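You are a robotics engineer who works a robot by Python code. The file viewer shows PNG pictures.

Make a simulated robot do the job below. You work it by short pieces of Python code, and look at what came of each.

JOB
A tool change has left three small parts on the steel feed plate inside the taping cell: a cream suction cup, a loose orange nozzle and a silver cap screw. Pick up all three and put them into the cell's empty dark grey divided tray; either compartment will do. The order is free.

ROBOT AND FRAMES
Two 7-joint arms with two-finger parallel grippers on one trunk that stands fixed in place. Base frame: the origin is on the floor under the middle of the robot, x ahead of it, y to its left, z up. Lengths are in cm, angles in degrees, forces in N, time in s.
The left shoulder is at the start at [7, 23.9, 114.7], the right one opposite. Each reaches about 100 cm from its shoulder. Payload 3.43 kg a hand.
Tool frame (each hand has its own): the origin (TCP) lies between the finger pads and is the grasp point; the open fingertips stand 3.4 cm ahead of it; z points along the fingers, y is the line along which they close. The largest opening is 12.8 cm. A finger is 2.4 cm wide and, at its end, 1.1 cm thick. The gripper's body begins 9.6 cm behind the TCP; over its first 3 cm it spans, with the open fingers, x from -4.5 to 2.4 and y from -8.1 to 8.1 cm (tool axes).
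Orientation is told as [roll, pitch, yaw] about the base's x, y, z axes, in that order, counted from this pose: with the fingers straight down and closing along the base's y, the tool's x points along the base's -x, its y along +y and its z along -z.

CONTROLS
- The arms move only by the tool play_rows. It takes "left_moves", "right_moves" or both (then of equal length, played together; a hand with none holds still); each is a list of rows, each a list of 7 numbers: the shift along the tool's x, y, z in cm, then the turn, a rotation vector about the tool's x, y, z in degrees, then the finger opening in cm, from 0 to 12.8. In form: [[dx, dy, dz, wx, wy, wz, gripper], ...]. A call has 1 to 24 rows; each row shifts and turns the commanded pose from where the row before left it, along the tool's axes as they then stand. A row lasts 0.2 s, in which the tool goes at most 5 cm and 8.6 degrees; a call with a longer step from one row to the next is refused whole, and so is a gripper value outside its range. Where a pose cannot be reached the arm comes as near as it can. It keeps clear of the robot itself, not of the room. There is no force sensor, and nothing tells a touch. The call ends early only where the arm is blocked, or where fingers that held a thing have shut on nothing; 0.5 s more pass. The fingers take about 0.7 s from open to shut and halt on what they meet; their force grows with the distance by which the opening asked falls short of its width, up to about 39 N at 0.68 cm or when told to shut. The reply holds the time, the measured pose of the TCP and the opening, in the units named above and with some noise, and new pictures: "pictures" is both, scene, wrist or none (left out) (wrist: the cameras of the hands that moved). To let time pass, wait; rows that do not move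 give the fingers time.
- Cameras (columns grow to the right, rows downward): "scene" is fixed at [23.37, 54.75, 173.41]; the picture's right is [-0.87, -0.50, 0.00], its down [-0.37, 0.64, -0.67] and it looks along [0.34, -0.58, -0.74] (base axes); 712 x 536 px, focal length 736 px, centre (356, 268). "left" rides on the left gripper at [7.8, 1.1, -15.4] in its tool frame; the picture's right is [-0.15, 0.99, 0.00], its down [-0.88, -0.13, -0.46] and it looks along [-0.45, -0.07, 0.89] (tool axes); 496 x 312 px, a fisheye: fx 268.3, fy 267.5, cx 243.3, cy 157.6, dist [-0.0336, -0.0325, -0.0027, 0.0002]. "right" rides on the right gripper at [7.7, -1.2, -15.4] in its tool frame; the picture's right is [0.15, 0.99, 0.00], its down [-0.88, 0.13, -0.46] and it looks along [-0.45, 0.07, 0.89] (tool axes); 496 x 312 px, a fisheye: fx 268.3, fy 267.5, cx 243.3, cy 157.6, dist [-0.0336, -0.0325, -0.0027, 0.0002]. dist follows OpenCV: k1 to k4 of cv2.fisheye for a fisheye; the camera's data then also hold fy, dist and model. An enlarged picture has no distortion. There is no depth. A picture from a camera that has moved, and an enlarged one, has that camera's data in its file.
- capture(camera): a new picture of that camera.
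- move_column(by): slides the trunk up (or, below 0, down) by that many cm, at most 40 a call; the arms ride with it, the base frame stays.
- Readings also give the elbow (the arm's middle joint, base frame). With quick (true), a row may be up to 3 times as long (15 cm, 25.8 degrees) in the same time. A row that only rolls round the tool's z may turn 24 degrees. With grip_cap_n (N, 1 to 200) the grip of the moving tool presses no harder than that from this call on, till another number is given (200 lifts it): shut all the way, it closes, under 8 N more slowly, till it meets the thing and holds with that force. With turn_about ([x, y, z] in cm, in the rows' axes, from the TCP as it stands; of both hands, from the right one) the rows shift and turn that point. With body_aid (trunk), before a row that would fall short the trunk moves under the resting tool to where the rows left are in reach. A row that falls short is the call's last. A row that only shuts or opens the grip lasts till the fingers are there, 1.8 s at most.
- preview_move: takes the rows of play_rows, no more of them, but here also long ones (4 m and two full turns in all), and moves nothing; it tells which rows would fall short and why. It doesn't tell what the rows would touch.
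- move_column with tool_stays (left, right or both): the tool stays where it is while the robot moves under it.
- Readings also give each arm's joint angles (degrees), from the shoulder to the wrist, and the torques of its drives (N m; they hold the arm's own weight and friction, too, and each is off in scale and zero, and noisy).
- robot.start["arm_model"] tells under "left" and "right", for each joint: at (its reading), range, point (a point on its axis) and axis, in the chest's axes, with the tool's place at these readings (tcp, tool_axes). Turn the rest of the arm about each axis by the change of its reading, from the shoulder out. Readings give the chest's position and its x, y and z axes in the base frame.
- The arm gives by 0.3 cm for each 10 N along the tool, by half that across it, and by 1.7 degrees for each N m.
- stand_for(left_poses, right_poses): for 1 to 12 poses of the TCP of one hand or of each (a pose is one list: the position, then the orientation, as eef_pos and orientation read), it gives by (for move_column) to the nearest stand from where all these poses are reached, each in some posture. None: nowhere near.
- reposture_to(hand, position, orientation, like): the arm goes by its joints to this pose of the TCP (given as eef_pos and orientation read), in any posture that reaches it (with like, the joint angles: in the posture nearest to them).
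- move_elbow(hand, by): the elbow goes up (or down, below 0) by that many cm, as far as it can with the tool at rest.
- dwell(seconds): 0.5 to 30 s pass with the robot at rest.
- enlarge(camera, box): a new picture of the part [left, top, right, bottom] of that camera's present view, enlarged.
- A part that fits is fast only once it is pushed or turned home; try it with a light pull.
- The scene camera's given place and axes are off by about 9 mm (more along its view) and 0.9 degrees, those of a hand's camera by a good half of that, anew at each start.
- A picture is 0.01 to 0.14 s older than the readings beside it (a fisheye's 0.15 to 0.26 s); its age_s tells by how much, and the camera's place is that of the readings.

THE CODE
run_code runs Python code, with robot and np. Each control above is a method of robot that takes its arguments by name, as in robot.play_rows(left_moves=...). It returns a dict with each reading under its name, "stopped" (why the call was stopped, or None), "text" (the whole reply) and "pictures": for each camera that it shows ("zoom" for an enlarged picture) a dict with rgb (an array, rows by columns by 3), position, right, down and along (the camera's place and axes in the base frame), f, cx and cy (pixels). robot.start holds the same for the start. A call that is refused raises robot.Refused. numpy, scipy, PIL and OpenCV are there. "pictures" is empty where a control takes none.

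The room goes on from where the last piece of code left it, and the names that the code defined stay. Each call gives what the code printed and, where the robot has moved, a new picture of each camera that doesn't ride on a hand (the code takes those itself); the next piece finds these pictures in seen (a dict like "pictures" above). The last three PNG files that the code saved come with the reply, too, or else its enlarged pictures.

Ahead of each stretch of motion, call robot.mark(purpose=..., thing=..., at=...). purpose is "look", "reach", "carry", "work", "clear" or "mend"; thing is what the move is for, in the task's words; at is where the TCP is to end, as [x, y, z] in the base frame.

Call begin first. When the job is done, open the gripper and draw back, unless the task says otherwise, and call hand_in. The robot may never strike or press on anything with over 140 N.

Request:
begin()

```text
The code runs in /workdir/runs/start0.
t: 0.0
left_eef_pos: [56.04, 39.75, 119.04]
left_orientation: [-0.1, 0.1, -0.1]
left_grip_width: 12.81
left_joint angles: [117.9, 55.0, -86.5, 91.7, 108.0, -115.2, 41.3]
left_joint torques: [22.84, -3.72, 11.78, -1.47, 0.16, 0.18, -0.26]
left_elbow: [30.95, 56.87, 127.63]
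right_eef_pos: [35.35, -7.64, 120.98]
right_orientation: [-0.1, -0.1, 0.0]
right_grip_width: 12.79
right_joint angles: [152.8, 26.1, -109.1, 121.0, 144.8, -77.1, 78.2]
right_joint torques: [14.02, -2.13, 4.61, -6.58, 0.03, 0.18, 0.09]
right_elbow: [26.06, -39.73, 149.39]
trunk travel left (down, up): [-62.7, 31.3]
chest position: [0.43, 0.05, 114.69]
chest axes: [[1.0, -0.0002, -0.0032], [0.0002, 1.0, -0.0011], [0.0032, 0.0011, 1.0]]
at 0 s; pictures: scene
```

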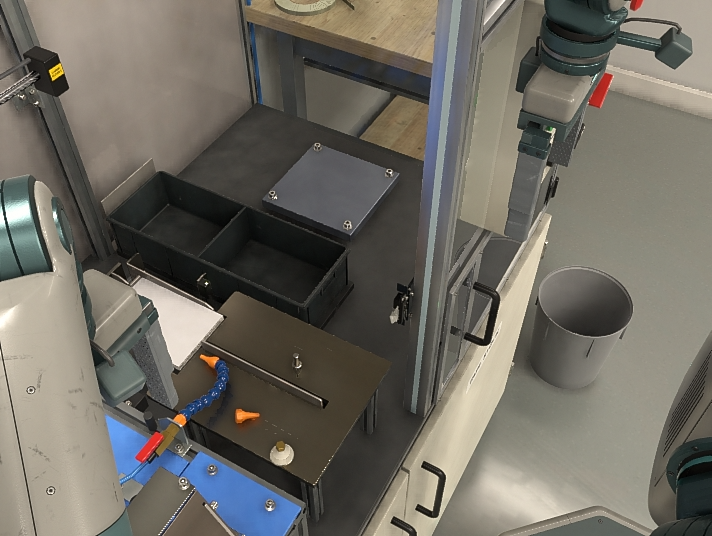

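```python
from PIL import Image
import json
print(robot.start.keys())
print(robot.start['text'])
print(robot.start['arm_model'])
def save(p,name,scale=1):
    im=Image.fromarray(p['rgb'].astype(np.uint8))
    if scale!=1: im=im.resize((int(im.width*scale),int(im.height*scale)),Image.LANCZOS)
    im.save(name)
S=robot.capture(camera='scene')['pictures']['scene']
L=robot.capture(camera='left')['pictures']['left']
R=robot.capture(camera='right')['pictures']['right']
for p in (S,L,R): print({k:v for k,v in p.items() if k!='rgb'})
save(S,'s.png',2);save(L,'l.png',2);save(R,'r.png',2)
```

```text
dict_keys(['stopped', 'text', 't', 'left_eef_pos', 'left_orientation', 'left_grip_width', 'left_joint angles', 'left_joint torques', 'left_elbow', 'right_eef_pos', 'right_orientation', 'right_grip_width', 'right_joint angles', 'right_joint torques', 'right_elbow', 'trunk travel left (down, up)', 'chest position', 'chest axes', 'pictures', 'arm_model'])
t: 0.0
left_eef_pos: [56.04, 39.75, 119.04]
left_orientation: [-0.1, 0.1, -0.1]
left_grip_width: 12.81
left_joint angles: [117.9, 55.0, -86.5, 91.7, 108.0, -115.2, 41.3]
left_joint torques: [22.84, -3.72, 11.78, -1.47, 0.16, 0.18, -0.26]
left_elbow: [30.95, 56.87, 127.63]
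right_eef_pos: [35.35, -7.64, 120.98]
right_orientation: [-0.1, -0.1, 0.0]
right_grip_width: 12.79
right_joint angles: [152.8, 26.1, -109.1, 121.0, 144.8, -77.1, 78.2]
right_joint torques: [14.02, -2.13, 4.61, -6.58, 0.03, 0.18, 0.09]
right_elbow: [26.06, -39.73, 149.39]
trunk travel left (down, up): [-62.7, 31.3]
chest position: [0.43, 0.05, 114.69]
chest axes: [[1.0, -0.0002, -0.0032], [0.0002, 1.0, -0.0011], [0.0032, 0.0011, 1.0]]
{'left': {'at': [117.87, 54.97, -86.5, 91.67, 108.04, -115.25, 41.28], 'range': [[-66.0, 170.0], [-23.0, 147.0], [-147.0, 147.0], [2.0, 144.0], [-164.0, 164.0], [-115.0, 115.0], [-172.0, 172.0]], 'point': [[6.63, 16.2, 0.07], [6.63, 23.82, 0.08], [13.14, 34.34, 3.56], [30.59, 57.02, 13.11], [39.6, 53.2, 18.67], [55.11, 39.54, 28.5], [55.14, 39.54, 23.0]], 'axis': [[0.0, -1.0, -0.0011], [-0.4703, -0.001, 0.8825], [-0.5065, -0.8186, -0.2708], [0.5136, -0.0341, -0.8574], [-0.6775, 0.597, -0.4296], [-0.6596, -0.7516, -0.0041], [-0.0053, -0.0008, 1.0]], 'slides': [False, False, False, False, False, False, False], 'tcp': [55.24, 39.56, 4.9], 'tool_axes': [[-1.0, -0.0001, -0.0053], [-0.0001, 1.0, 0.0008], [0.0053, 0.0008, -1.0]]}, 'right': {'at': [152.75, 26.06, -109.12, 120.97, 144.76, -77.08, 78.15], 'range': [[-66.0, 170.0], [-23.0, 147.0], [-147.0, 147.0], [2.0, 144.0], [-164.0, 164.0], [-115.0, 115.0], [-172.0, 172.0]], 'point': [[6.63, -16.45, 0.04], [6.63, -24.07, 0.03], [11.88, -29.73, 10.31], [25.71, -40.16, 35.0], [29.83, -29.69, 35.23], [34.45, -7.85, 30.16], [34.48, -7.85, 24.66]], 'axis': [[0.0, -1.0, -0.0011], [0.8905, 0.0005, -0.455], [0.4087, -0.4402, 0.7995], [-0.7759, 0.2936, 0.5583], [0.2018, 0.9541, -0.2213], [0.9786, -0.2057, 0.0053], [0.0056, 0.0011, -1.0]], 'slides': [False, False, False, False, False, False, False], 'tcp': [34.58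, -7.82, 6.56], 'tool_axes': [[-1.0, 0.0005, -0.0056], [0.0004, 1.0, 0.0011], [0.0056, 0.0011, -1.0]]}}
{'position': array([ 23.37,  54.75, 173.41]), 'right': array([-0.8665, -0.4993,  0.    ]), 'down': array([-0.3701,  0.6424, -0.6711]), 'along': array([ 0.335 , -0.5815, -0.7414]), 'f': 736.3, 'cx': 356.0, 'cy': 268.0, 'age_s': 0.083}
{'position': array([ 48.29,  41.04, 134.4 ]), 'right': array([ 0.146 ,  0.9893, -0.001 ]), 'down': array([ 0.8805, -0.1294,  0.4561]), 'along': array([ 0.4511, -0.0675, -0.8899]), 'f': 268.3, 'cx': 243.3, 'cy': 157.6, 'fy': 267.5, 'dist': array([-0.0336, -0.0325, -0.0027,  0.0002]), 'model': 'fisheye', 'age_s': 0.204}
{'position': array([ 27.62,  -8.65, 136.21]), 'right': array([-0.1468,  0.9892, -0.0029]), 'down': array([0.8811, 0.132 , 0.4541]), 'along': array([ 0.4496,  0.0641, -0.891 ]), 'f': 268.3, 'cx': 243.3, 'cy': 157.6, 'fy': 267.5, 'dist': array([-0.0336, -0.0325, -0.0027,  0.0002]), 'model': 'fisheye', 'age_s': 0.175}
at 0 s; pictures: s.png, l.png, r.png
```

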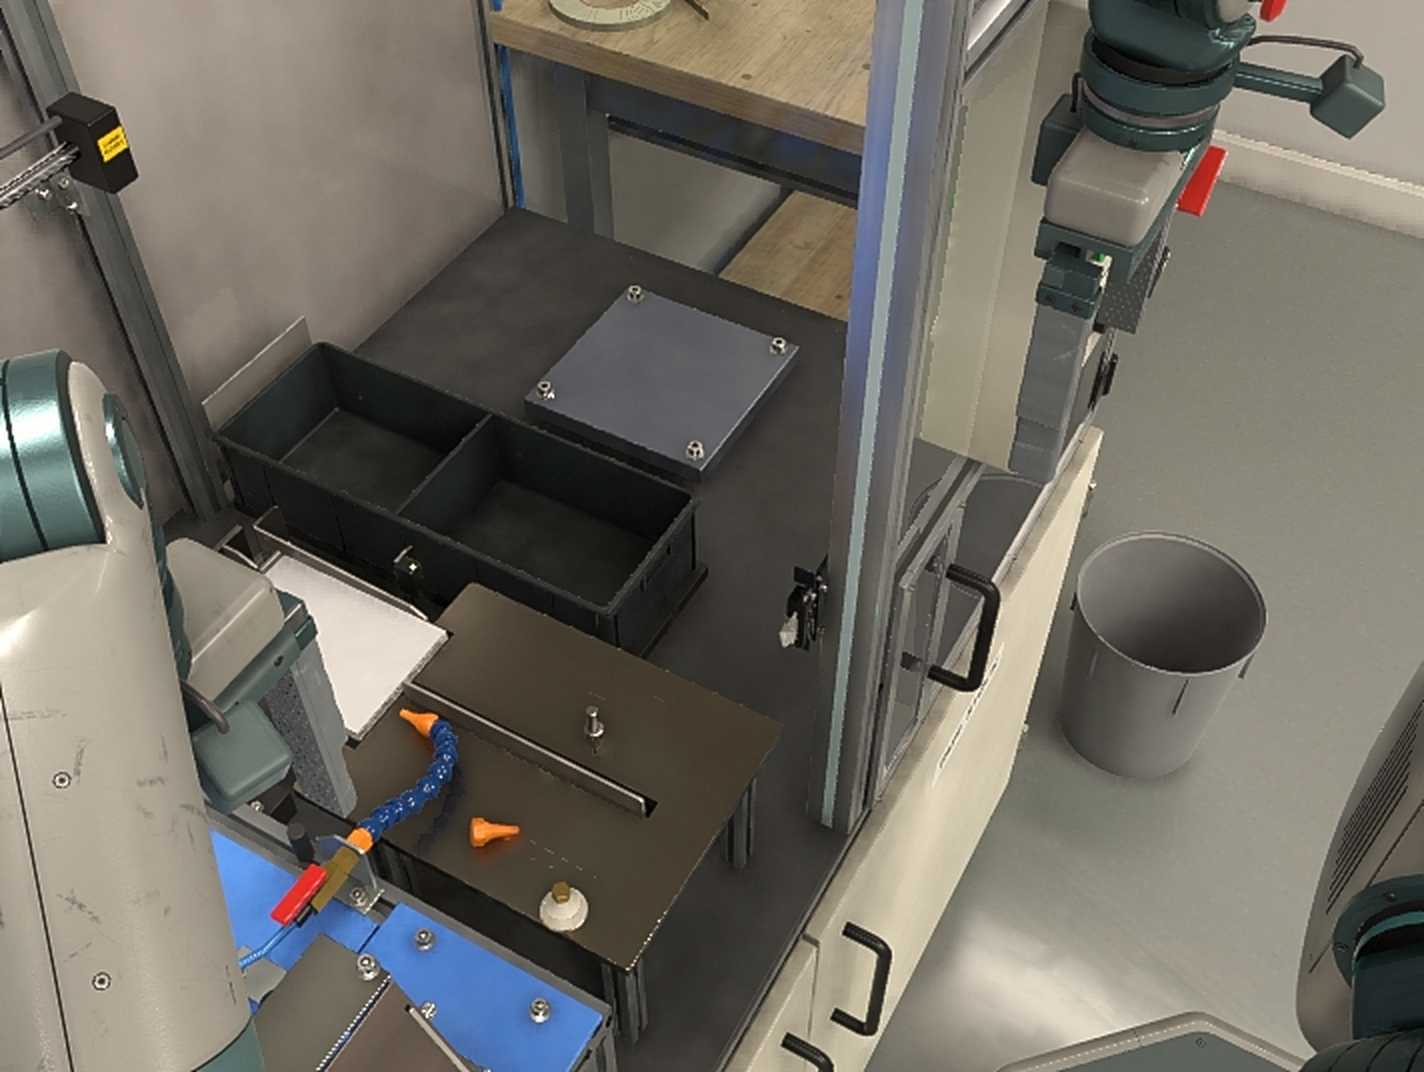

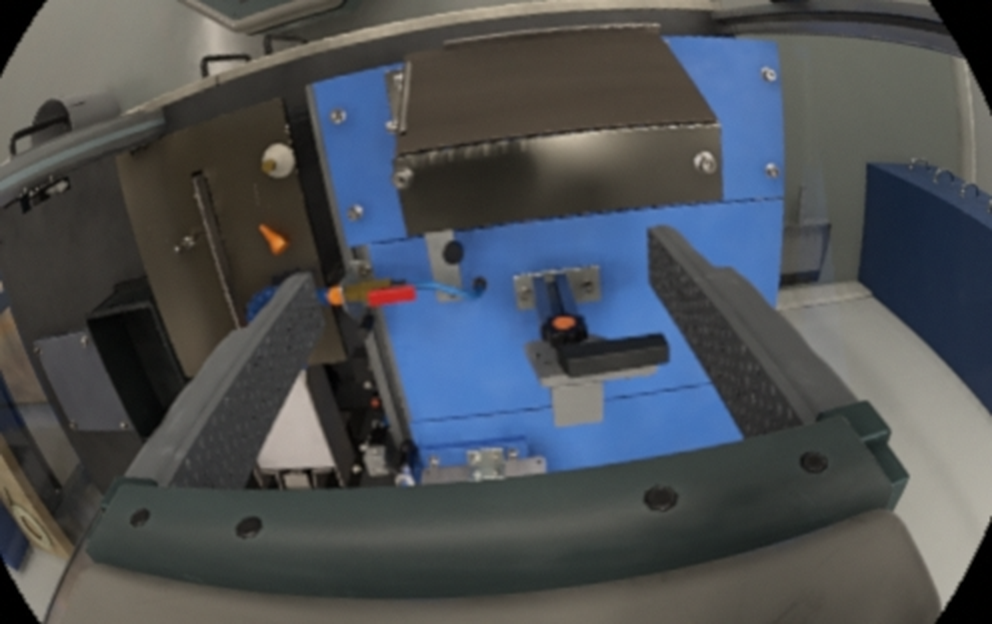

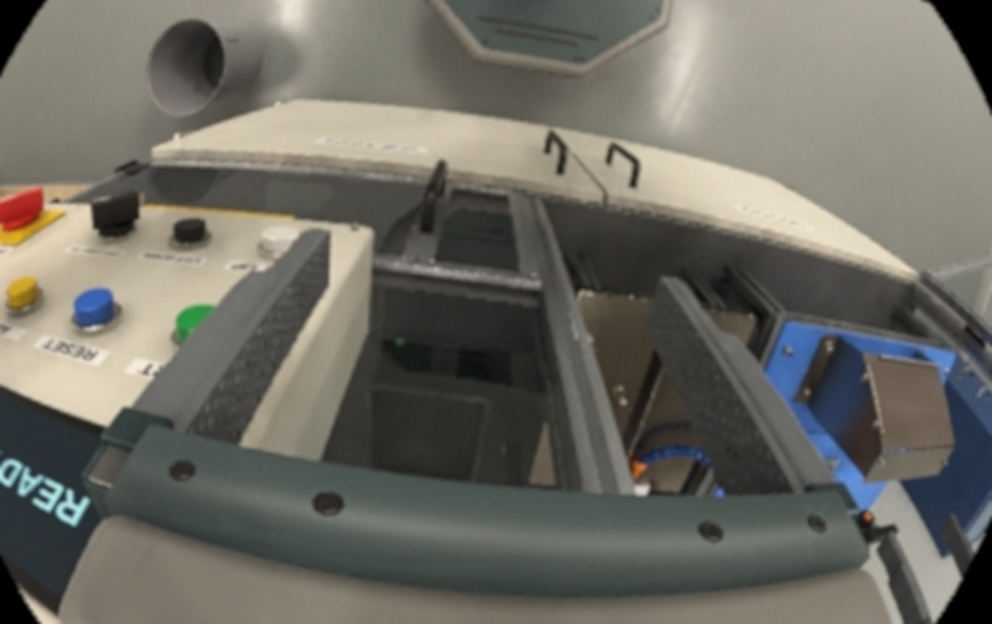

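```python
Z1=robot.enlarge(camera='scene',box=[190,330,350,480])['pictures']['zoom']
Z2=robot.enlarge(camera='left',box=[60,45,190,175])['pictures']['zoom']
Z3=robot.enlarge(camera='scene',box=[90,140,400,380])['pictures']['zoom']
for p in (Z1,Z2,Z3): print(p['rgb'].shape,{k:v for k,v in p.items() if k!='rgb'})
save(Z1,'z1.png');save(Z2,'z2.png');save(Z3,'z3.png')
```

```text
(536, 712, 3) {'position': array([ 23.37,  54.75, 173.41]), 'right': array([-0.8665, -0.4993,  0.    ]), 'down': array([-0.3701,  0.6424, -0.6711]), 'along': array([ 0.335 , -0.5815, -0.7414]), 'f': 2631.1, 'cx': 663.3, 'cy': -221.5, 'age_s': 0.083}
(496, 496, 3) {'position': array([ 48.29,  41.04, 134.4 ]), 'right': array([ 0.146 ,  0.9893, -0.001 ]), 'down': array([ 0.8805, -0.1294,  0.4561]), 'along': array([ 0.4511, -0.0675, -0.8899]), 'f': 670.1, 'cx': 631.1, 'cy': 415.2, 'age_s': 0.204}
(536, 712, 3) {'position': array([ 23.37,  54.75, 173.41]), 'right': array([-0.8665, -0.4993,  0.    ]), 'down': array([-0.3701,  0.6424, -0.6711]), 'along': array([ 0.335 , -0.5815, -0.7414]), 'f': 1644.5, 'cx': 603.9, 'cy': 285.9, 'age_s': 0.083}
at 0 s; pictures: z1.png, z2.png, z3.png
```

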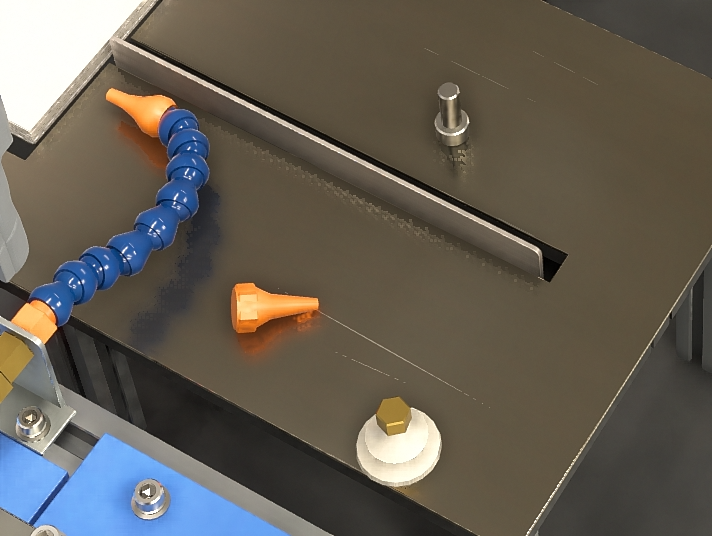

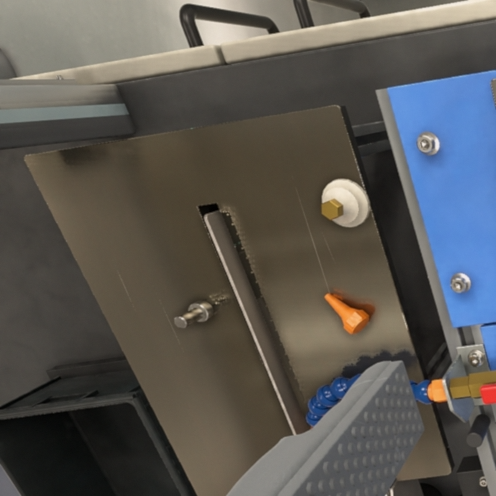

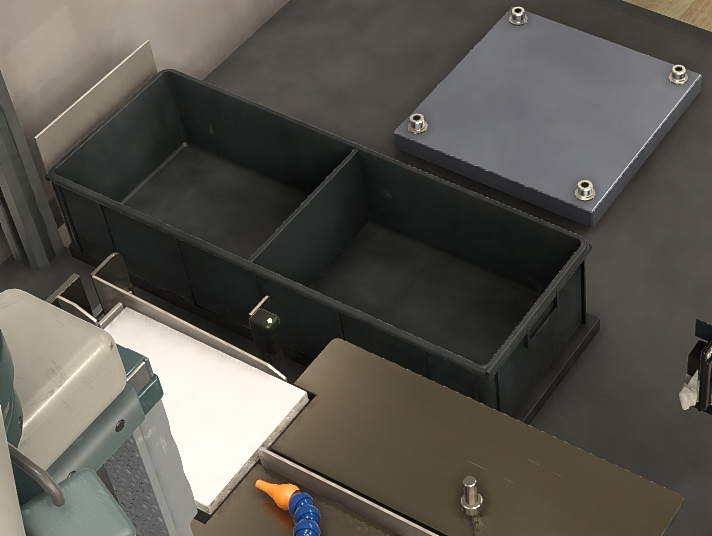

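```python
import cv2
from scipy.spatial.transform import Rotation as Rot
np.set_printoptions(precision=2,suppress=True)
def ray(p,u,v):
    if p.get('model')=='fisheye':
        K=np.array([[p['f'],0,p['cx']],[0,p['fy'],p['cy']],[0,0,1]])
        x,y=cv2.fisheye.undistortPoints(np.array([[[u,v]]],float),K,np.array(p['dist'],float))[0,0]
    else:
        x=(u-p['cx'])/p['f'];y=(v-p['cy'])/p['f']
    d=x*np.array(p['right'])+y*np.array(p['down'])+np.array(p['along'])
    return np.array(p['position'],float),d/np.linalg.norm(d)
def proj(p,X):
    d=np.array(X,float)-p['position']
    c=np.array([d@p['right'],d@p['down'],d@p['along']])
    if p.get('model')=='fisheye':
        K=np.array([[p['f'],0,p['cx']],[0,p['fy'],p['cy']],[0,0,1]])
        return cv2.fisheye.distortPoints(np.array([[c[:2]/c[2]]]),K,np.array(p['dist'],float))[0,0]
    return np.array([p['cx']+p['f']*c[0]/c[2],p['cy']+p['f']*c[1]/c[2]])
def tri(*obs):
    A=np.zeros((3,3));b=np.zeros(3);rs=[ray(*o) for o in obs]
    for o,d in rs:
        M=np.eye(3)-np.outer(d,d);A+=M;b+=M@o
    X=np.linalg.solve(A,b)
    return X,[round(float(np.linalg.norm(np.cross(X-o,d))),2) for o,d in rs]
def onz(p,u,v,z):
    o,d=ray(p,u,v);return o+d*(z-o[2])/d[2]
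print('cup top',tri((Z1,394,411),(Z2,330,209)))
print('screw top',tri((Z1,449,90),(Z2,180,322)))
print('nozzle tip',tri((Z1,319,304),(Z2,327,295)))
print('nozzle back',tri((Z1,236,308),(Z2,360,326)))
print('slot corner',tri((Z1,567,253),(Z2,198,206)))
print('slot corner',tri((Z1,549,281),(Z2,217,203)))
print('plate corner near-left',tri((S,314,485),(Z2,341,105)))
print('plate corner near-right',tri((S,391,362),(Z2,24,156)))
print('bolt',tri((S,270,505),(Z2,428,144)))
print('bolt',tri((Z1,149,492),(Z2,459,284)))
print('tray corner',tri((Z3,490,372),(Z2,139,394)))
print('post foot',tri((S,423,415),(Z2,117,84)))
```

```text
cup top (array([52.92, 21.83, 93.4 ]), [0.38, 0.38])
screw top (array([58.58,  9.47, 92.85]), [0.36, 0.36])
nozzle tip (array([58.69, 18.35, 90.45]), [0.34, 0.34])
nozzle back (array([60.95, 20.17, 91.03]), [0.29, 0.29])
slot corner (array([51.95, 12.23, 90.56]), [0.44, 0.44])
slot corner (array([51.92, 13.54, 90.57]), [0.41, 0.41])
plate corner near-left (array([47.52, 23.28, 90.83]), [0.47, 0.47])
plate corner near-right (array([47.65,  3.06, 90.83]), [0.53, 0.53])
bolt (array([50.23, 28.34, 92.36]), [0.36, 0.36])
bolt (array([58.31, 28.34, 93.6 ]), [0.34, 0.34])
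tray corner (array([67.05, -5.19, 82.08]), [0.52, 0.52])
post foot (array([43.42, -0.15, 75.52]), [0.79, 0.79])
at 0 s; pictures: none, as the robot has not moved
```

```python
Z4=robot.enlarge(camera='right',box=[260,110,420,260])['pictures']['zoom']
Z5=robot.enlarge(camera='left',box=[0,40,170,280])['pictures']['zoom']
Z6=robot.enlarge(camera='scene',box=[240,270,520,536])['pictures']['zoom']
for p in (Z4,Z5,Z6): print(p['rgb'].shape,{k:v for k,v in p.items() if k!='rgb'})
save(Z4,'z1.png',2);save(Z5,'z2.png',2);save(Z6,'z3.png',2)
```

```text
(496, 496, 3) {'position': array([ 27.62,  -8.65, 136.21]), 'right': array([-0.15,  0.99, -0.  ]), 'down': array([0.88, 0.13, 0.45]), 'along': array([ 0.45,  0.06, -0.89]), 'f': 614.0, 'cx': -38.5, 'cy': 159.7, 'age_s': 0.175}
(496, 496, 3) {'position': array([ 48.29,  41.04, 134.4 ]), 'right': array([ 0.15,  0.99, -0.  ]), 'down': array([ 0.88, -0.13,  0.46]), 'along': array([ 0.45, -0.07, -0.89]), 'f': 163.4, 'cx': 350.1, 'cy': 145.5, 'age_s': 0.204}
(536, 712, 3) {'position': array([ 23.37,  54.75, 173.41]), 'right': array([-0.87, -0.5 ,  0.  ]), 'down': array([-0.37,  0.64, -0.67]), 'along': array([ 0.34, -0.58, -0.74]), 'f': 1483.7, 'cx': 307.6, 'cy': -4.0, 'age_s': 0.083}
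at 0 s; pictures: z1.png, z2.png, z3.png
```

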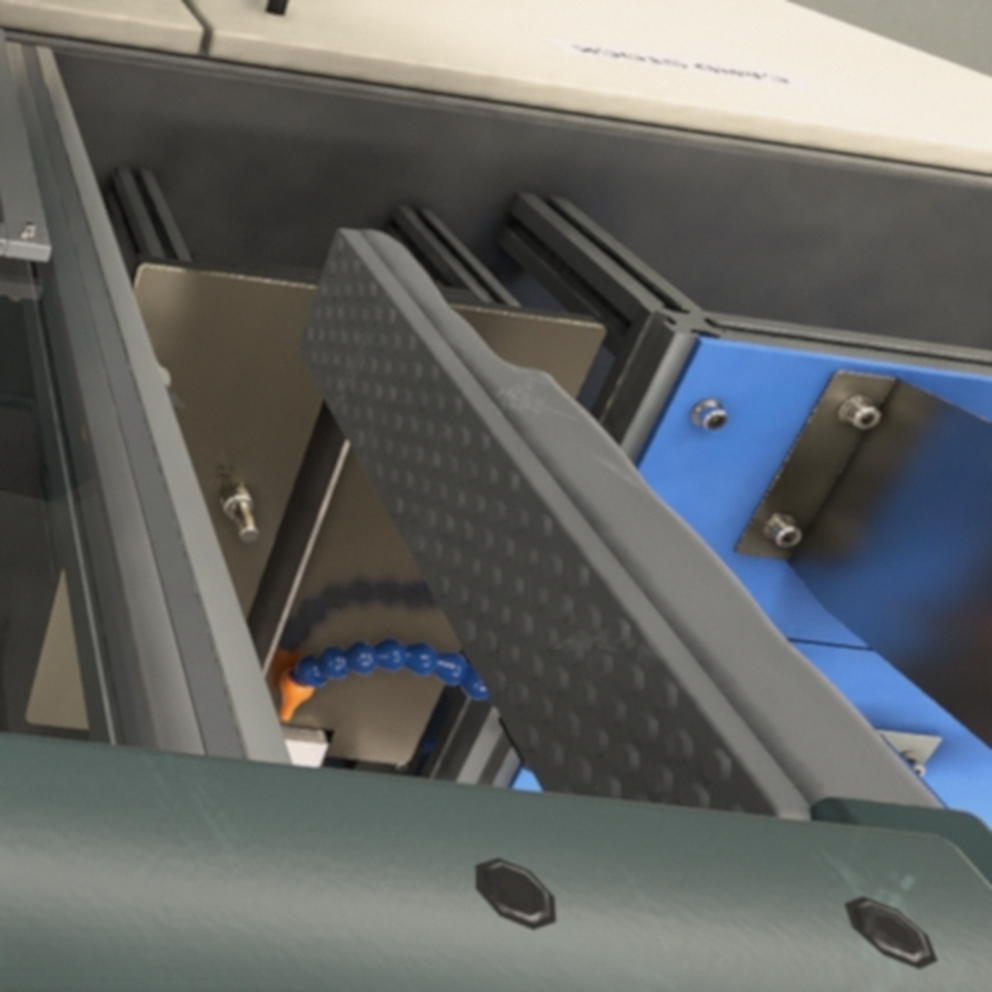

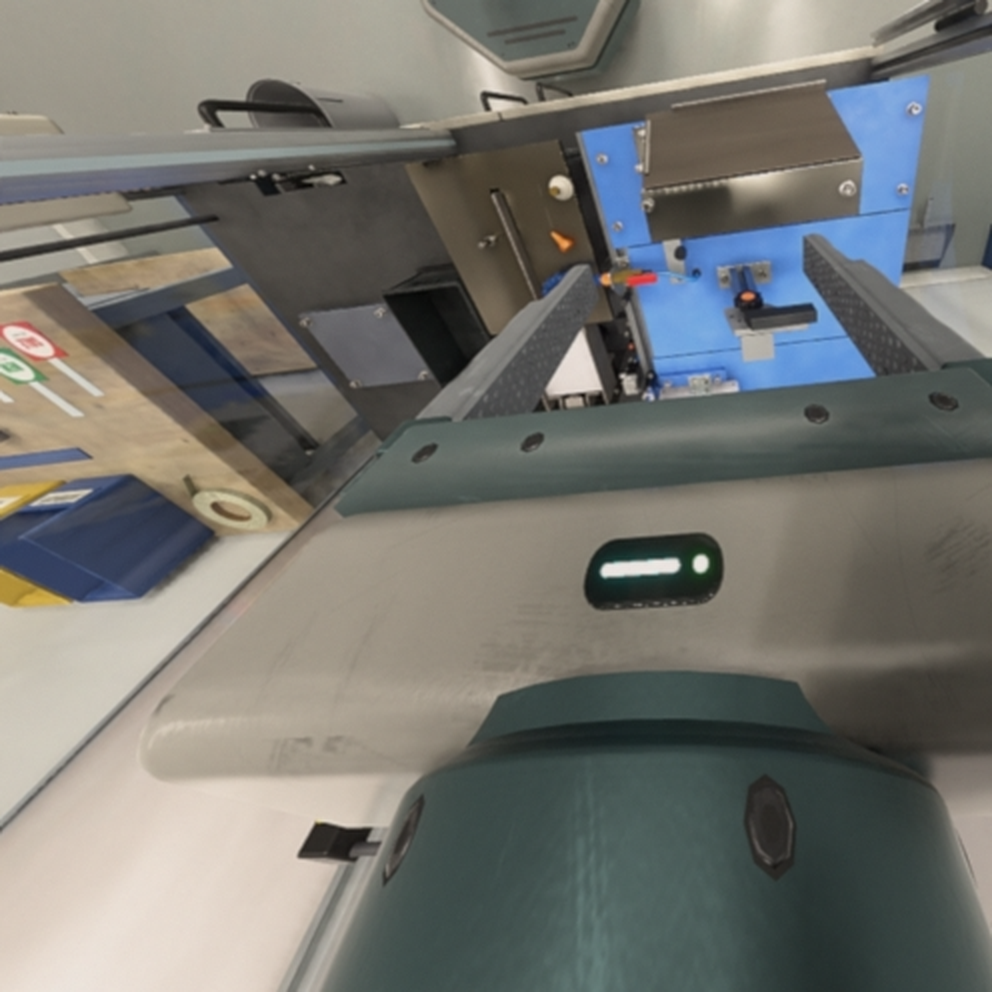

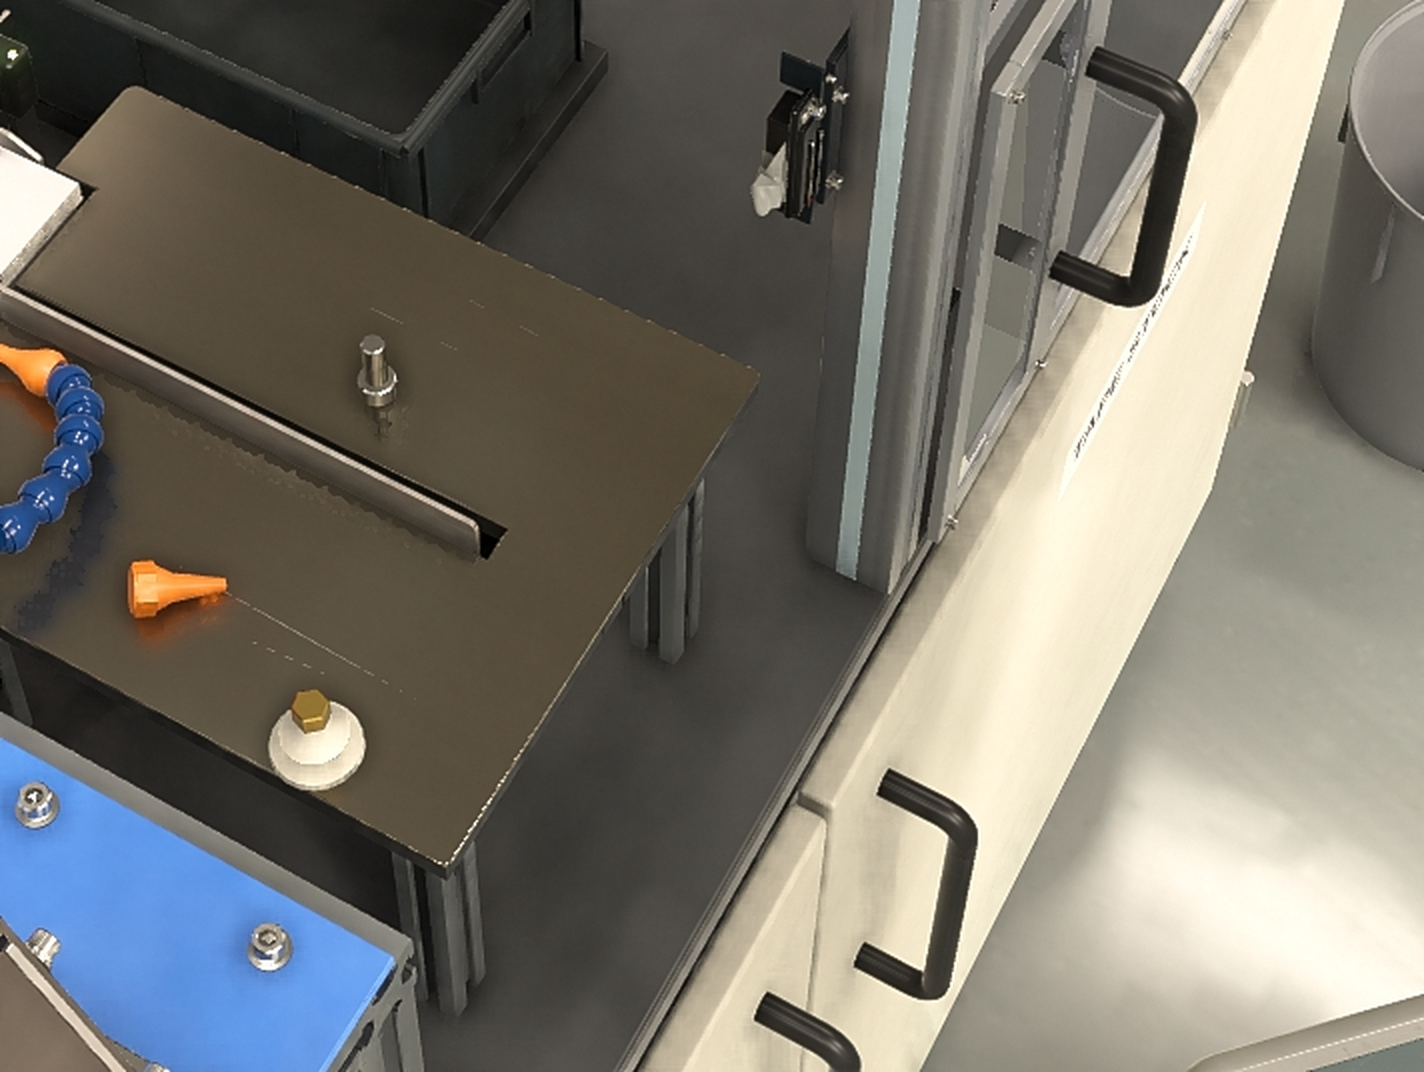

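```python
pts={
'screw top':[(Z1,449,90),(Z2,180,322),(Z4,249/2,535/2)],
'plateNL':[(Z6,447/2,868/2),(Z2,341,105),(Z4,606/2,323/2)],
'plateNR':[(Z6,761/2,372/2),(Z2,24,156),(Z4,138/2,263/2)],
'bolt':[(Z6,268/2,939/2),(Z2,427,145),(Z4,713/2,418/2)],
'blue corner':[(Z6,394/2,959/2),(Z2,388,88),(Z4,700/2,337/2)],
}
for k,o in pts.items():
    print(k,'all',tri(*o),'LR',tri(o[1],o[2]),'SR',tri(o[0],o[2]))
Z7=robot.enlarge(camera='left',box=[10,120,130,240])['pictures']['zoom']
Z8=robot.enlarge(camera='left',box=[120,60,350,250])['pictures']['zoom']
Z9=robot.enlarge(camera='scene',box=[80,380,320,536])['pictures']['zoom']
save(Z7,'z1.png',2);save(Z8,'z2.png',2);save(Z9,'z3.png',2)
```

```text
screw top all (array([58.21,  9.84, 93.17]), [0.6, 0.21, 0.54]) LR (array([58.1 , 10.  , 92.85]), [0.25, 0.25]) SR (array([58.02,  9.76, 93.48]), [0.55, 0.55])
plateNL all (array([47.32, 23.1 , 90.14]), [0.63, 0.42, 0.53]) LR (array([47.25, 23.41, 89.61]), [0.26, 0.26]) SR (array([47.08, 22.83, 90.64]), [0.48, 0.48])
plateNR all (array([47.38,  2.86, 90.42]), [0.72, 0.35, 0.5]) LR (array([47.23,  3.02, 89.96]), [0.17, 0.17]) SR (array([47.21,  2.78, 91.01]), [0.55, 0.55])
bolt all (array([50.16, 28.14, 91.93]), [0.57, 0.4, 0.48]) LR (array([50.13, 28.47, 91.44]), [0.24, 0.24]) SR (array([49.93, 27.87, 92.32]), [0.43, 0.43])
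blue corner all (array([46.9 , 26.55, 91.14]), [0.57, 0.38, 0.47]) LR (array([46.83, 26.85, 90.65]), [0.23, 0.23]) SR (array([46.71, 26.28, 91.54]), [0.44, 0.44])
at 0 s; pictures: z1.png, z2.png, z3.png
```

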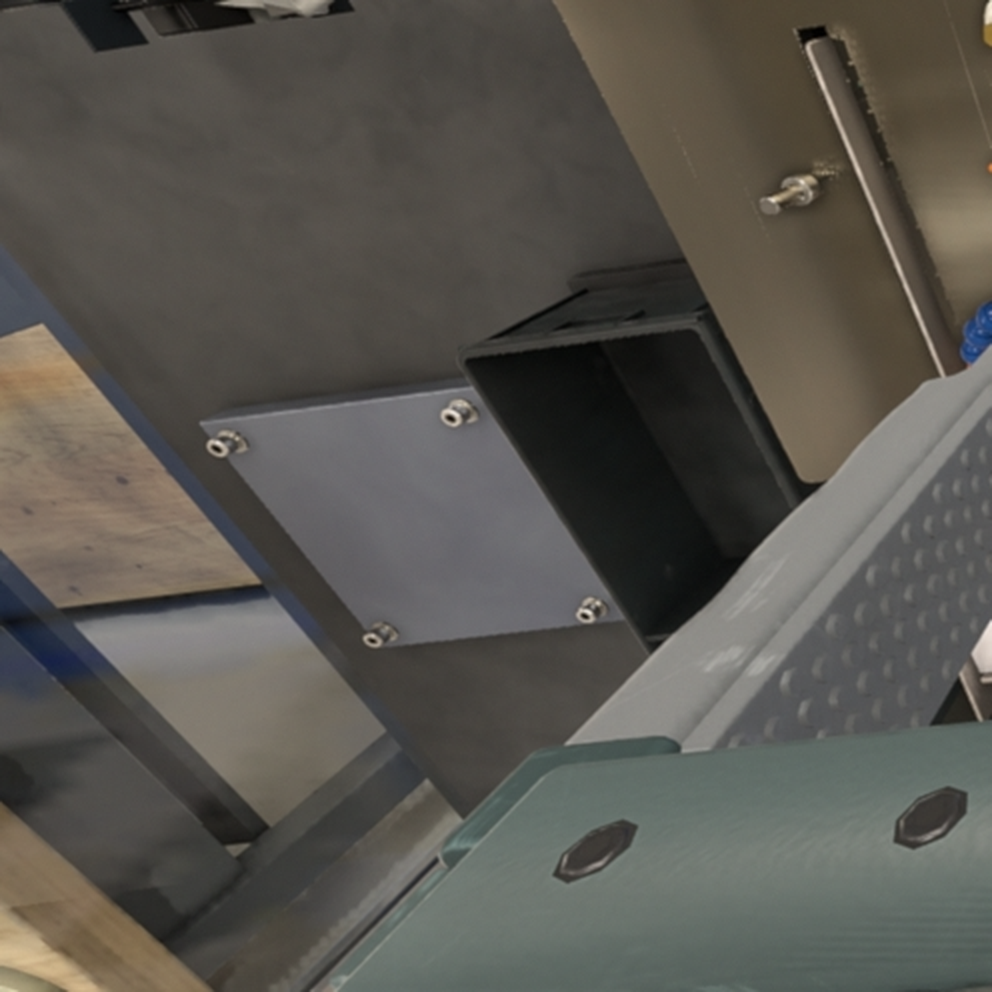

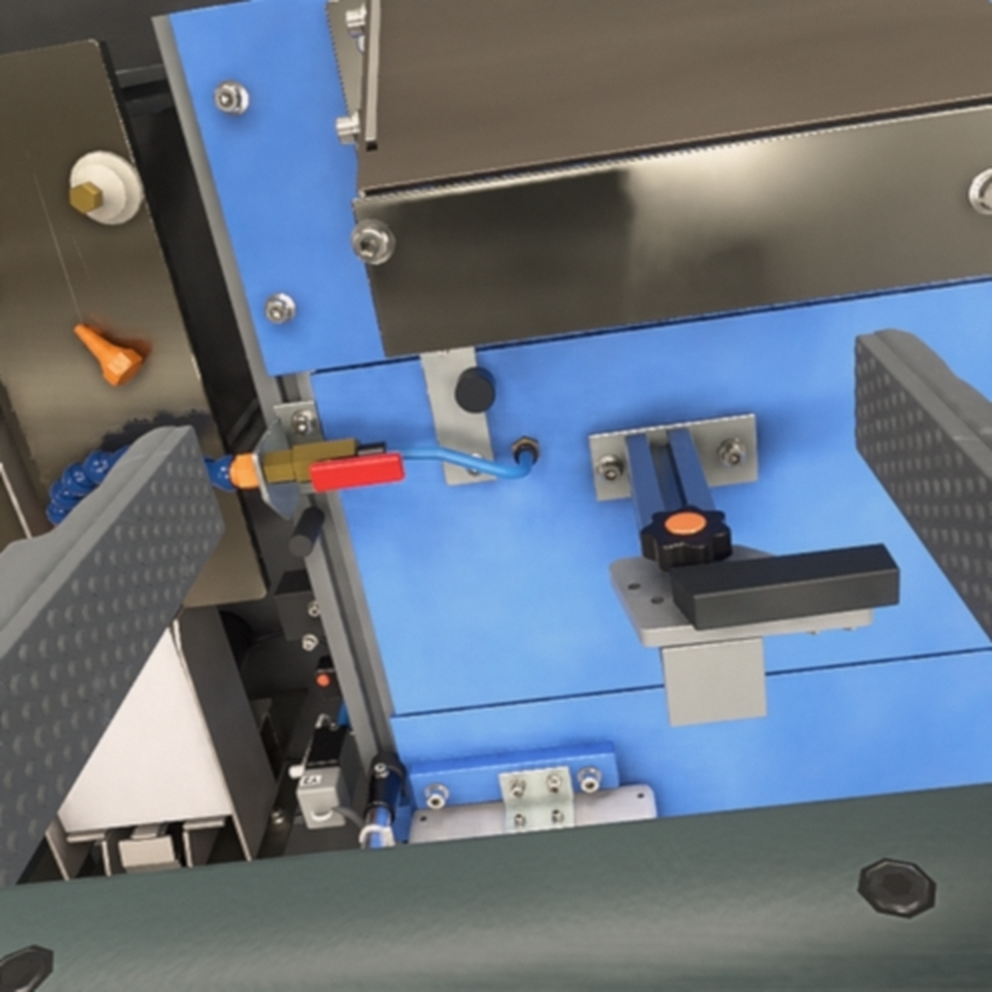

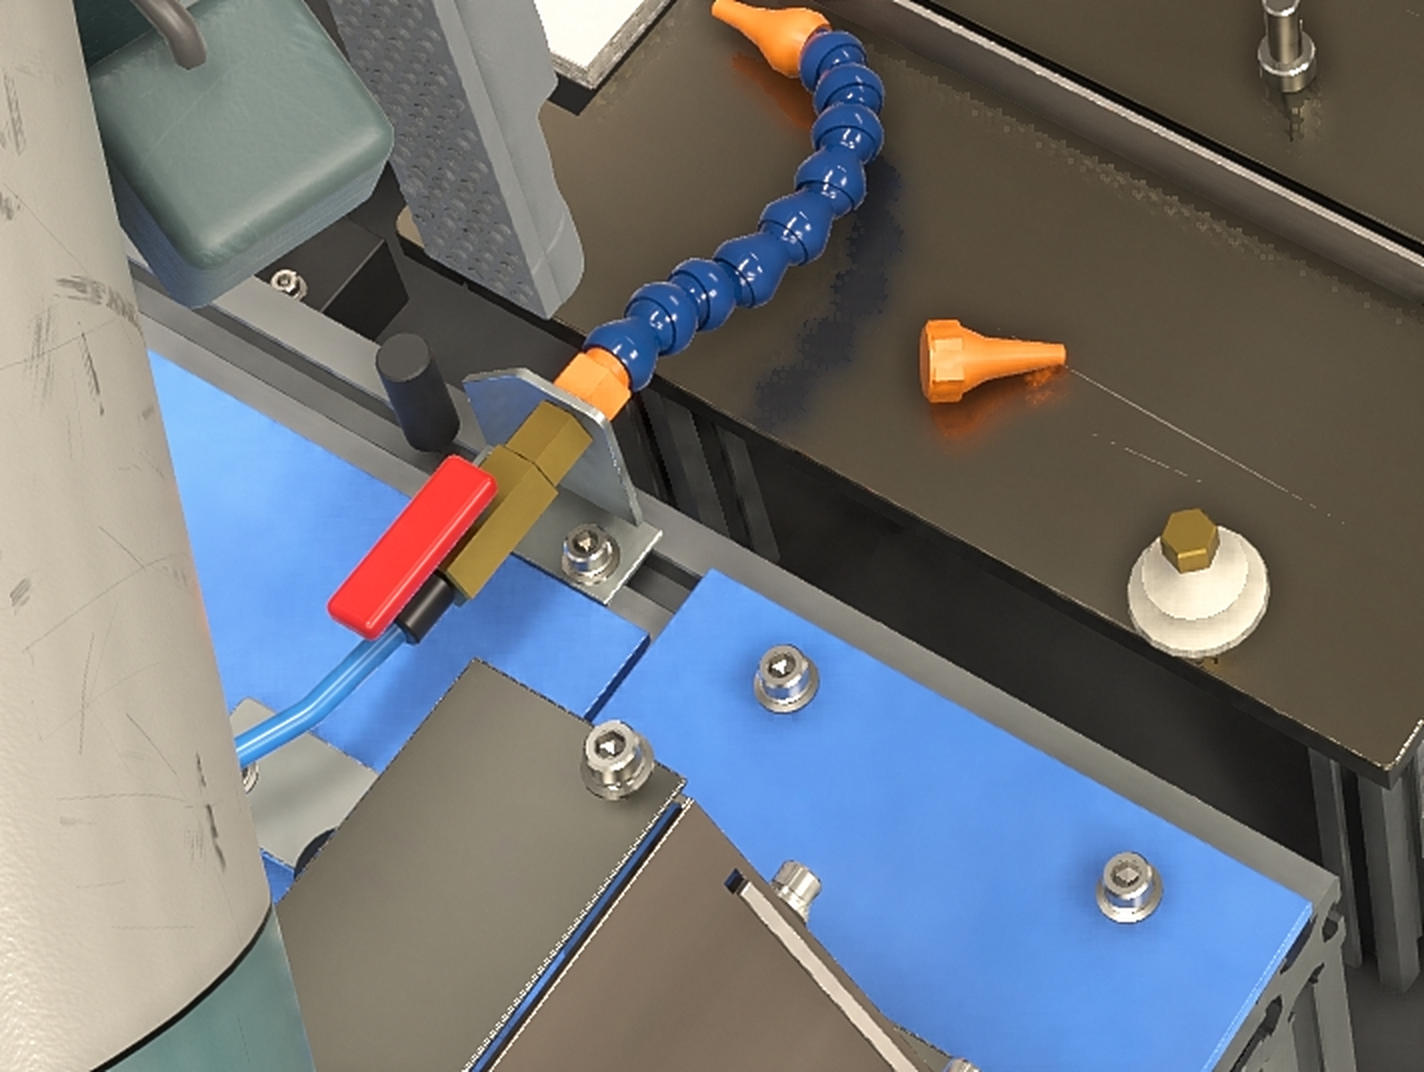

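```python
from scipy.optimize import least_squares
for p in (S,Z1,Z3,Z6,Z9): p['cam']='scene'
for p in (L,Z2,Z5,Z7,Z8): p['cam']='left'
for p in (R,Z4): p['cam']='right'
pts.update({
'cup top':[(Z9,1189/2,532/2),(Z8,84/2,198/2)],
'noz tip':[(Z9,1066/2,353/2),(Z8,78/2,327/2)],
'slotA':[(Z1,567,253),(Z7,795/2,29/2)],
'slotB':[(Z1,549,281),(Z7,826/2,26/2)],
'bolt2':[(Z9,783/2,664/2),(Z8,277/2,310/2)],
'bolt3':[(Z9,586/2,542/2),(Z8,302/2,423/2)],
'guardbolt':[(Z9,611/2,745/2),(Z8,369/2,243/2),(Z4,0,0)][:2],
'guardcorner':[(Z9,474/2,659/2),(Z8,386/2,357/2)],
'blue2':[(Z9,711/2,570/2),(Z8,269/2,375/2)],
'gb1':[(Z3,585,186),(Z7,452/2,415/2)],
'gb2':[(Z3,679,70),(Z7,217/2,447/2)],
'gb3':[(Z3,518,11),(Z7,373/2,637/2)],
'gb4':[(Z3,417,119),(Z7,586/2,612/2)],
'trayNL':[(Z3,489,375),(Z7,701/2,318/2)],
'trayNR':[(Z3,591,243),(Z7,459/2,351/2)],
'plateFR':[(Z3,336,337),(Z7,802/2,484/2),(Z4,25/2,722/2)],
})
CAMS=['scene','left','right']
corr={c:np.zeros(6) for c in CAMS}
def fix(p,c=None):
    c=corr[p['cam']] if c is None else c
    M=np.array([p['right'],p['down'],p['along']],float).T
    U,_,Vt=np.linalg.svd(M);M=U@Vt
    M2=M@Rot.from_rotvec(np.radians(c[3:])).as_matrix()
    q=dict(p);q['position']=np.array(p['position'])+M@c[:3];q['right'],q['down'],q['along']=M2.T
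    return q
flat=[['plateNL','plateNR','plateFR','slotA','slotB'],['gb1','gb2','gb3','gb4'],['trayNL','trayNR'],['bolt','bolt2'],['blue corner','blue2']]
def BA(verbose=True):
    names=list(pts)
    x0=np.concatenate([corr[c] for c in CAMS]+[tri(*[(fix(p),u,v) for p,u,v in pts[n]])[0] for n in names])
    def res(x,per=None):
        cc={c:x[6*i:6*i+6] for i,c in enumerate(CAMS)}
        P=dict(zip(names,x[18:].reshape(-1,3)))
        r=[];cache={}
        for c in CAMS:
            s=np.array([.5,.5,.9,.55,.55,.55]) if c=='scene' else np.array([.3,.3,.45,.3,.3,.3])
            r+=list(cc[c]/s)
        for n in names:
            for p,u,v in pts[n]:
                if id(p) not in cache: cache[id(p)]=fix(p,cc[p['cam']])
                e=(proj(cache[id(p)],P[n])-[u,v]);r+=list(e/1.5)
                if per is not None: per.setdefault(n,[]).append(round(float(np.linalg.norm(e)),1))
        for g in flat:
            g=[n for n in g if n in P]
            m=np.mean([P[n][2] for n in g]);r+=[(P[n][2]-m)/.05 for n in g]
        return np.array(r)
    s=least_squares(res,x0,loss='soft_l1')
    for i,c in enumerate(CAMS): corr[c]=s.x[6*i:6*i+6]
    P=dict(zip(names,s.x[18:].reshape(-1,3)));per={};res(s.x,per)
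    sd=np.sqrt(np.diag(np.linalg.inv(s.jac.T@s.jac)))[18:].reshape(-1,3)
    if verbose:
        print(corr)
        for n,d in zip(names,sd): print(n,P[n],d,per[n])
    return P
P=BA()
def T(*o): return tri(*[(fix(p),u,v) for p,u,v in o])
print('hose base',T((Z9,593/2,383/2),(Z8,244/2,470/2)))
print('hose tip',T((Z1,108,94),(Z4,286/2,720/2)))
print('hose end ball',T((Z1,178,126),(Z4,311/2,670/2)))
print('red',T((Z9,350/2,618/2),(Z8,402/2,467/2)))
zt=P['trayNL'][2]
for n,uv in dict(FL=(48,178),FR=(165,68),divL=(251,263),divR=(357,150)).items(): print(n,onz(fix(Z3),*uv,zt))
```

```text
{'scene': array([ 0.05,  0.18, -0.26, -0.48,  0.11,  0.58]), 'left': array([-0.04, -0.07,  0.17,  0.32,  0.11, -0.21]), 'right': array([-0.02,  0.14, -0.16, -0.14, -0.02,  0.2 ])}
screw top [58.16 10.1  92.9 ] [0.4 0.3 0.6] [0.2, 0.1, 0.4]
plateNL [47.3  23.47 90.01] [0.36 0.28 0.62] [0.7, 1.2, 0.9]
plateNR [47.32  3.12 90.02] [0.37 0.33 0.62] [0.3, 0.4, 0.2]
bolt [50.14 28.49 91.78] [0.36 0.29 0.62] [0.7, 0.7, 0.1]
blue corner [46.88 26.91 90.96] [0.35 0.28 0.62] [0.1, 0.1, 0.0]
cup top [52.83 22.   92.59] [0.39 0.35 0.78] [0.1, 0.2]
noz tip [58.46 18.68 90.06] [0.48 0.44 0.96] [0.0, 0.0]
slotA [51.72 12.49 90.02] [0.38 0.29 0.63] [0.4, 0.9]
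slotB [51.71 13.82 90.01] [0.38 0.29 0.63] [0.1, 0.2]
bolt2 [58.64 28.16 91.78] [0.41 0.29 0.63] [0.6, 1.3]
bolt3 [63.5  28.19 92.49] [0.75 0.52 1.49] [0.2, 0.5]
guardbolt [ 53.33  35.84 107.66] [0.36 0.3  0.66] [0.2, 0.3]
guardcorner [ 56.75  35.44 106.6 ] [0.44 0.33 0.84] [0.3, 0.6]
blue2 [61.6  26.9  90.96] [0.43 0.3  0.63] [0.2, 0.4]
gb1 [ 72.38 -27.95  77.54] [0.69 0.96 1.12] [0.1, 0.2]
gb2 [ 72.38 -44.61  77.55] [0.72 1.18 1.12] [0.2, 0.3]
gb3 [ 89.05 -44.65  77.54] [0.91 1.2  1.12] [0.4, 0.6]
gb4 [ 89.03 -27.98  77.54] [0.89 0.98 1.12] [0.3, 0.6]
trayNL [65.87 -3.3  83.6 ] [0.56 0.58 0.93] [0.6, 1.1]
trayNR [ 65.91 -17.71  83.6 ] [0.57 0.74 0.92] [0.4, 0.6]
plateFR [73.36  3.09 90.02] [0.54 0.36 0.63] [0.4, 1.6, 0.6]
hose base (array([64.11, 26.27, 95.53]), [0.04, 0.04])
hose tip (array([70.09, 15.62, 91.23]), [0.03, 0.03])
hose end ball (array([66.59, 15.73, 91.57]), [0.08, 0.08])
red (array([64.57, 32.97, 96.3 ]), [0.03, 0.03])
FL [106.27  -3.11  83.6 ]
FR [106.7  -17.75  83.6 ]
divL [86.9  -3.64 83.6 ]
divR [ 87.04 -17.43  83.6 ]
at 0 s; pictures: none, as the robot has not moved
```

```python
for n,uv in dict(a=(806/2,556/2),b=(887/2,594/2),c=(925/2,545/2),leg=(672/2,662/2)).items(): print('post',n,onz(fix(Z6),*uv,75.0))
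print('latch',T((Z6,762/2,195/2),(Z5,330/2,183/2)))
print('latch plate',T((Z6,780/2,55/2),(Z7,97/2,52/2)))
print('handle top',T((Z6,1180/2,95/2),(R,427/2,205/2)))
print('tray floor corner',T((Z3,371,221),(Z7,722/2,556/2)))
for z in (76,77,78): print(z,onz(fix(Z3),371,221,z),onz(fix(Z3),186,144,z))
R0=np.diag([-1.,1,-1])
def Rof(o): return Rot.from_euler('xyz',o,degrees=True).as_matrix()@R0
def oof(M): return Rot.from_matrix(M@R0).as_euler('xyz',degrees=True)
def row(p0,M0,p1,M1,g):
    return [float(a) for a in list(M0.T@(np.array(p1)-p0))+list(np.degrees(Rot.from_matrix(M0.T@M1).as_rotvec()))+[g]]
st=robot.start
p0=np.array(st['left_eef_pos']);M0=Rof(st['left_orientation'])
way=[([53,22,104],[0,0,0]),([53,22,93.7],[0,0,0]),([53,22,101],[0,0,0]),([73,-10,99],[0,-20,0]),([74,-10.5,81],[0,-20,0])]
rows=[];p,M=p0,M0
for q,o in way:
    rows.append(row(p,M,q,Rof(o),5));p,M=np.array(q,float),Rof(o)
r=robot.preview_move(left_moves=rows);print(r)
Z10=robot.enlarge(camera='scene',box=[225,395,315,475])['pictures']['zoom'];Z10['cam']='scene'
Z11=robot.enlarge(camera='left',box=[110,60,180,135])['pictures']['zoom'];Z11['cam']='left'
Z12=robot.enlarge(camera='scene',box=[440,0,712,260])['pictures']['zoom'];Z12['cam']='scene'
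save(Z10,'z1.png',2);save(Z11,'z2.png',2);save(Z12,'z3.png',2)
```

```text
post a [46.3   0.37 75.  ]
post b [42.9   0.34 75.  ]
post c [42.56 -2.27 75.  ]
post leg [48.58  6.8  75.  ]
latch (array([47.96,  2.56, 99.07]), [0.2, 0.2])
latch plate (array([ 48.3 ,   0.94, 103.81]), [0.04, 0.04])
handle top (array([ 39.3 , -11.82,  94.16]), [0.49, 0.49])
tray floor corner (array([ 85.86, -16.39,  77.07]), [0.01, 0.01])
76 [ 86.54 -17.18  76.  ] [105.76 -17.    76.  ]
77 [ 85.89 -16.44  77.  ] [104.91 -16.26  77.  ]
78 [ 85.24 -15.7   78.  ] [104.06 -15.52  78.  ]
{'stopped': None, 'text': 'every row is in reach', 'every row is in reach': '', 'pictures': {}}
at 0 s; pictures: scene, z1.png, z2.png, z3.png
```

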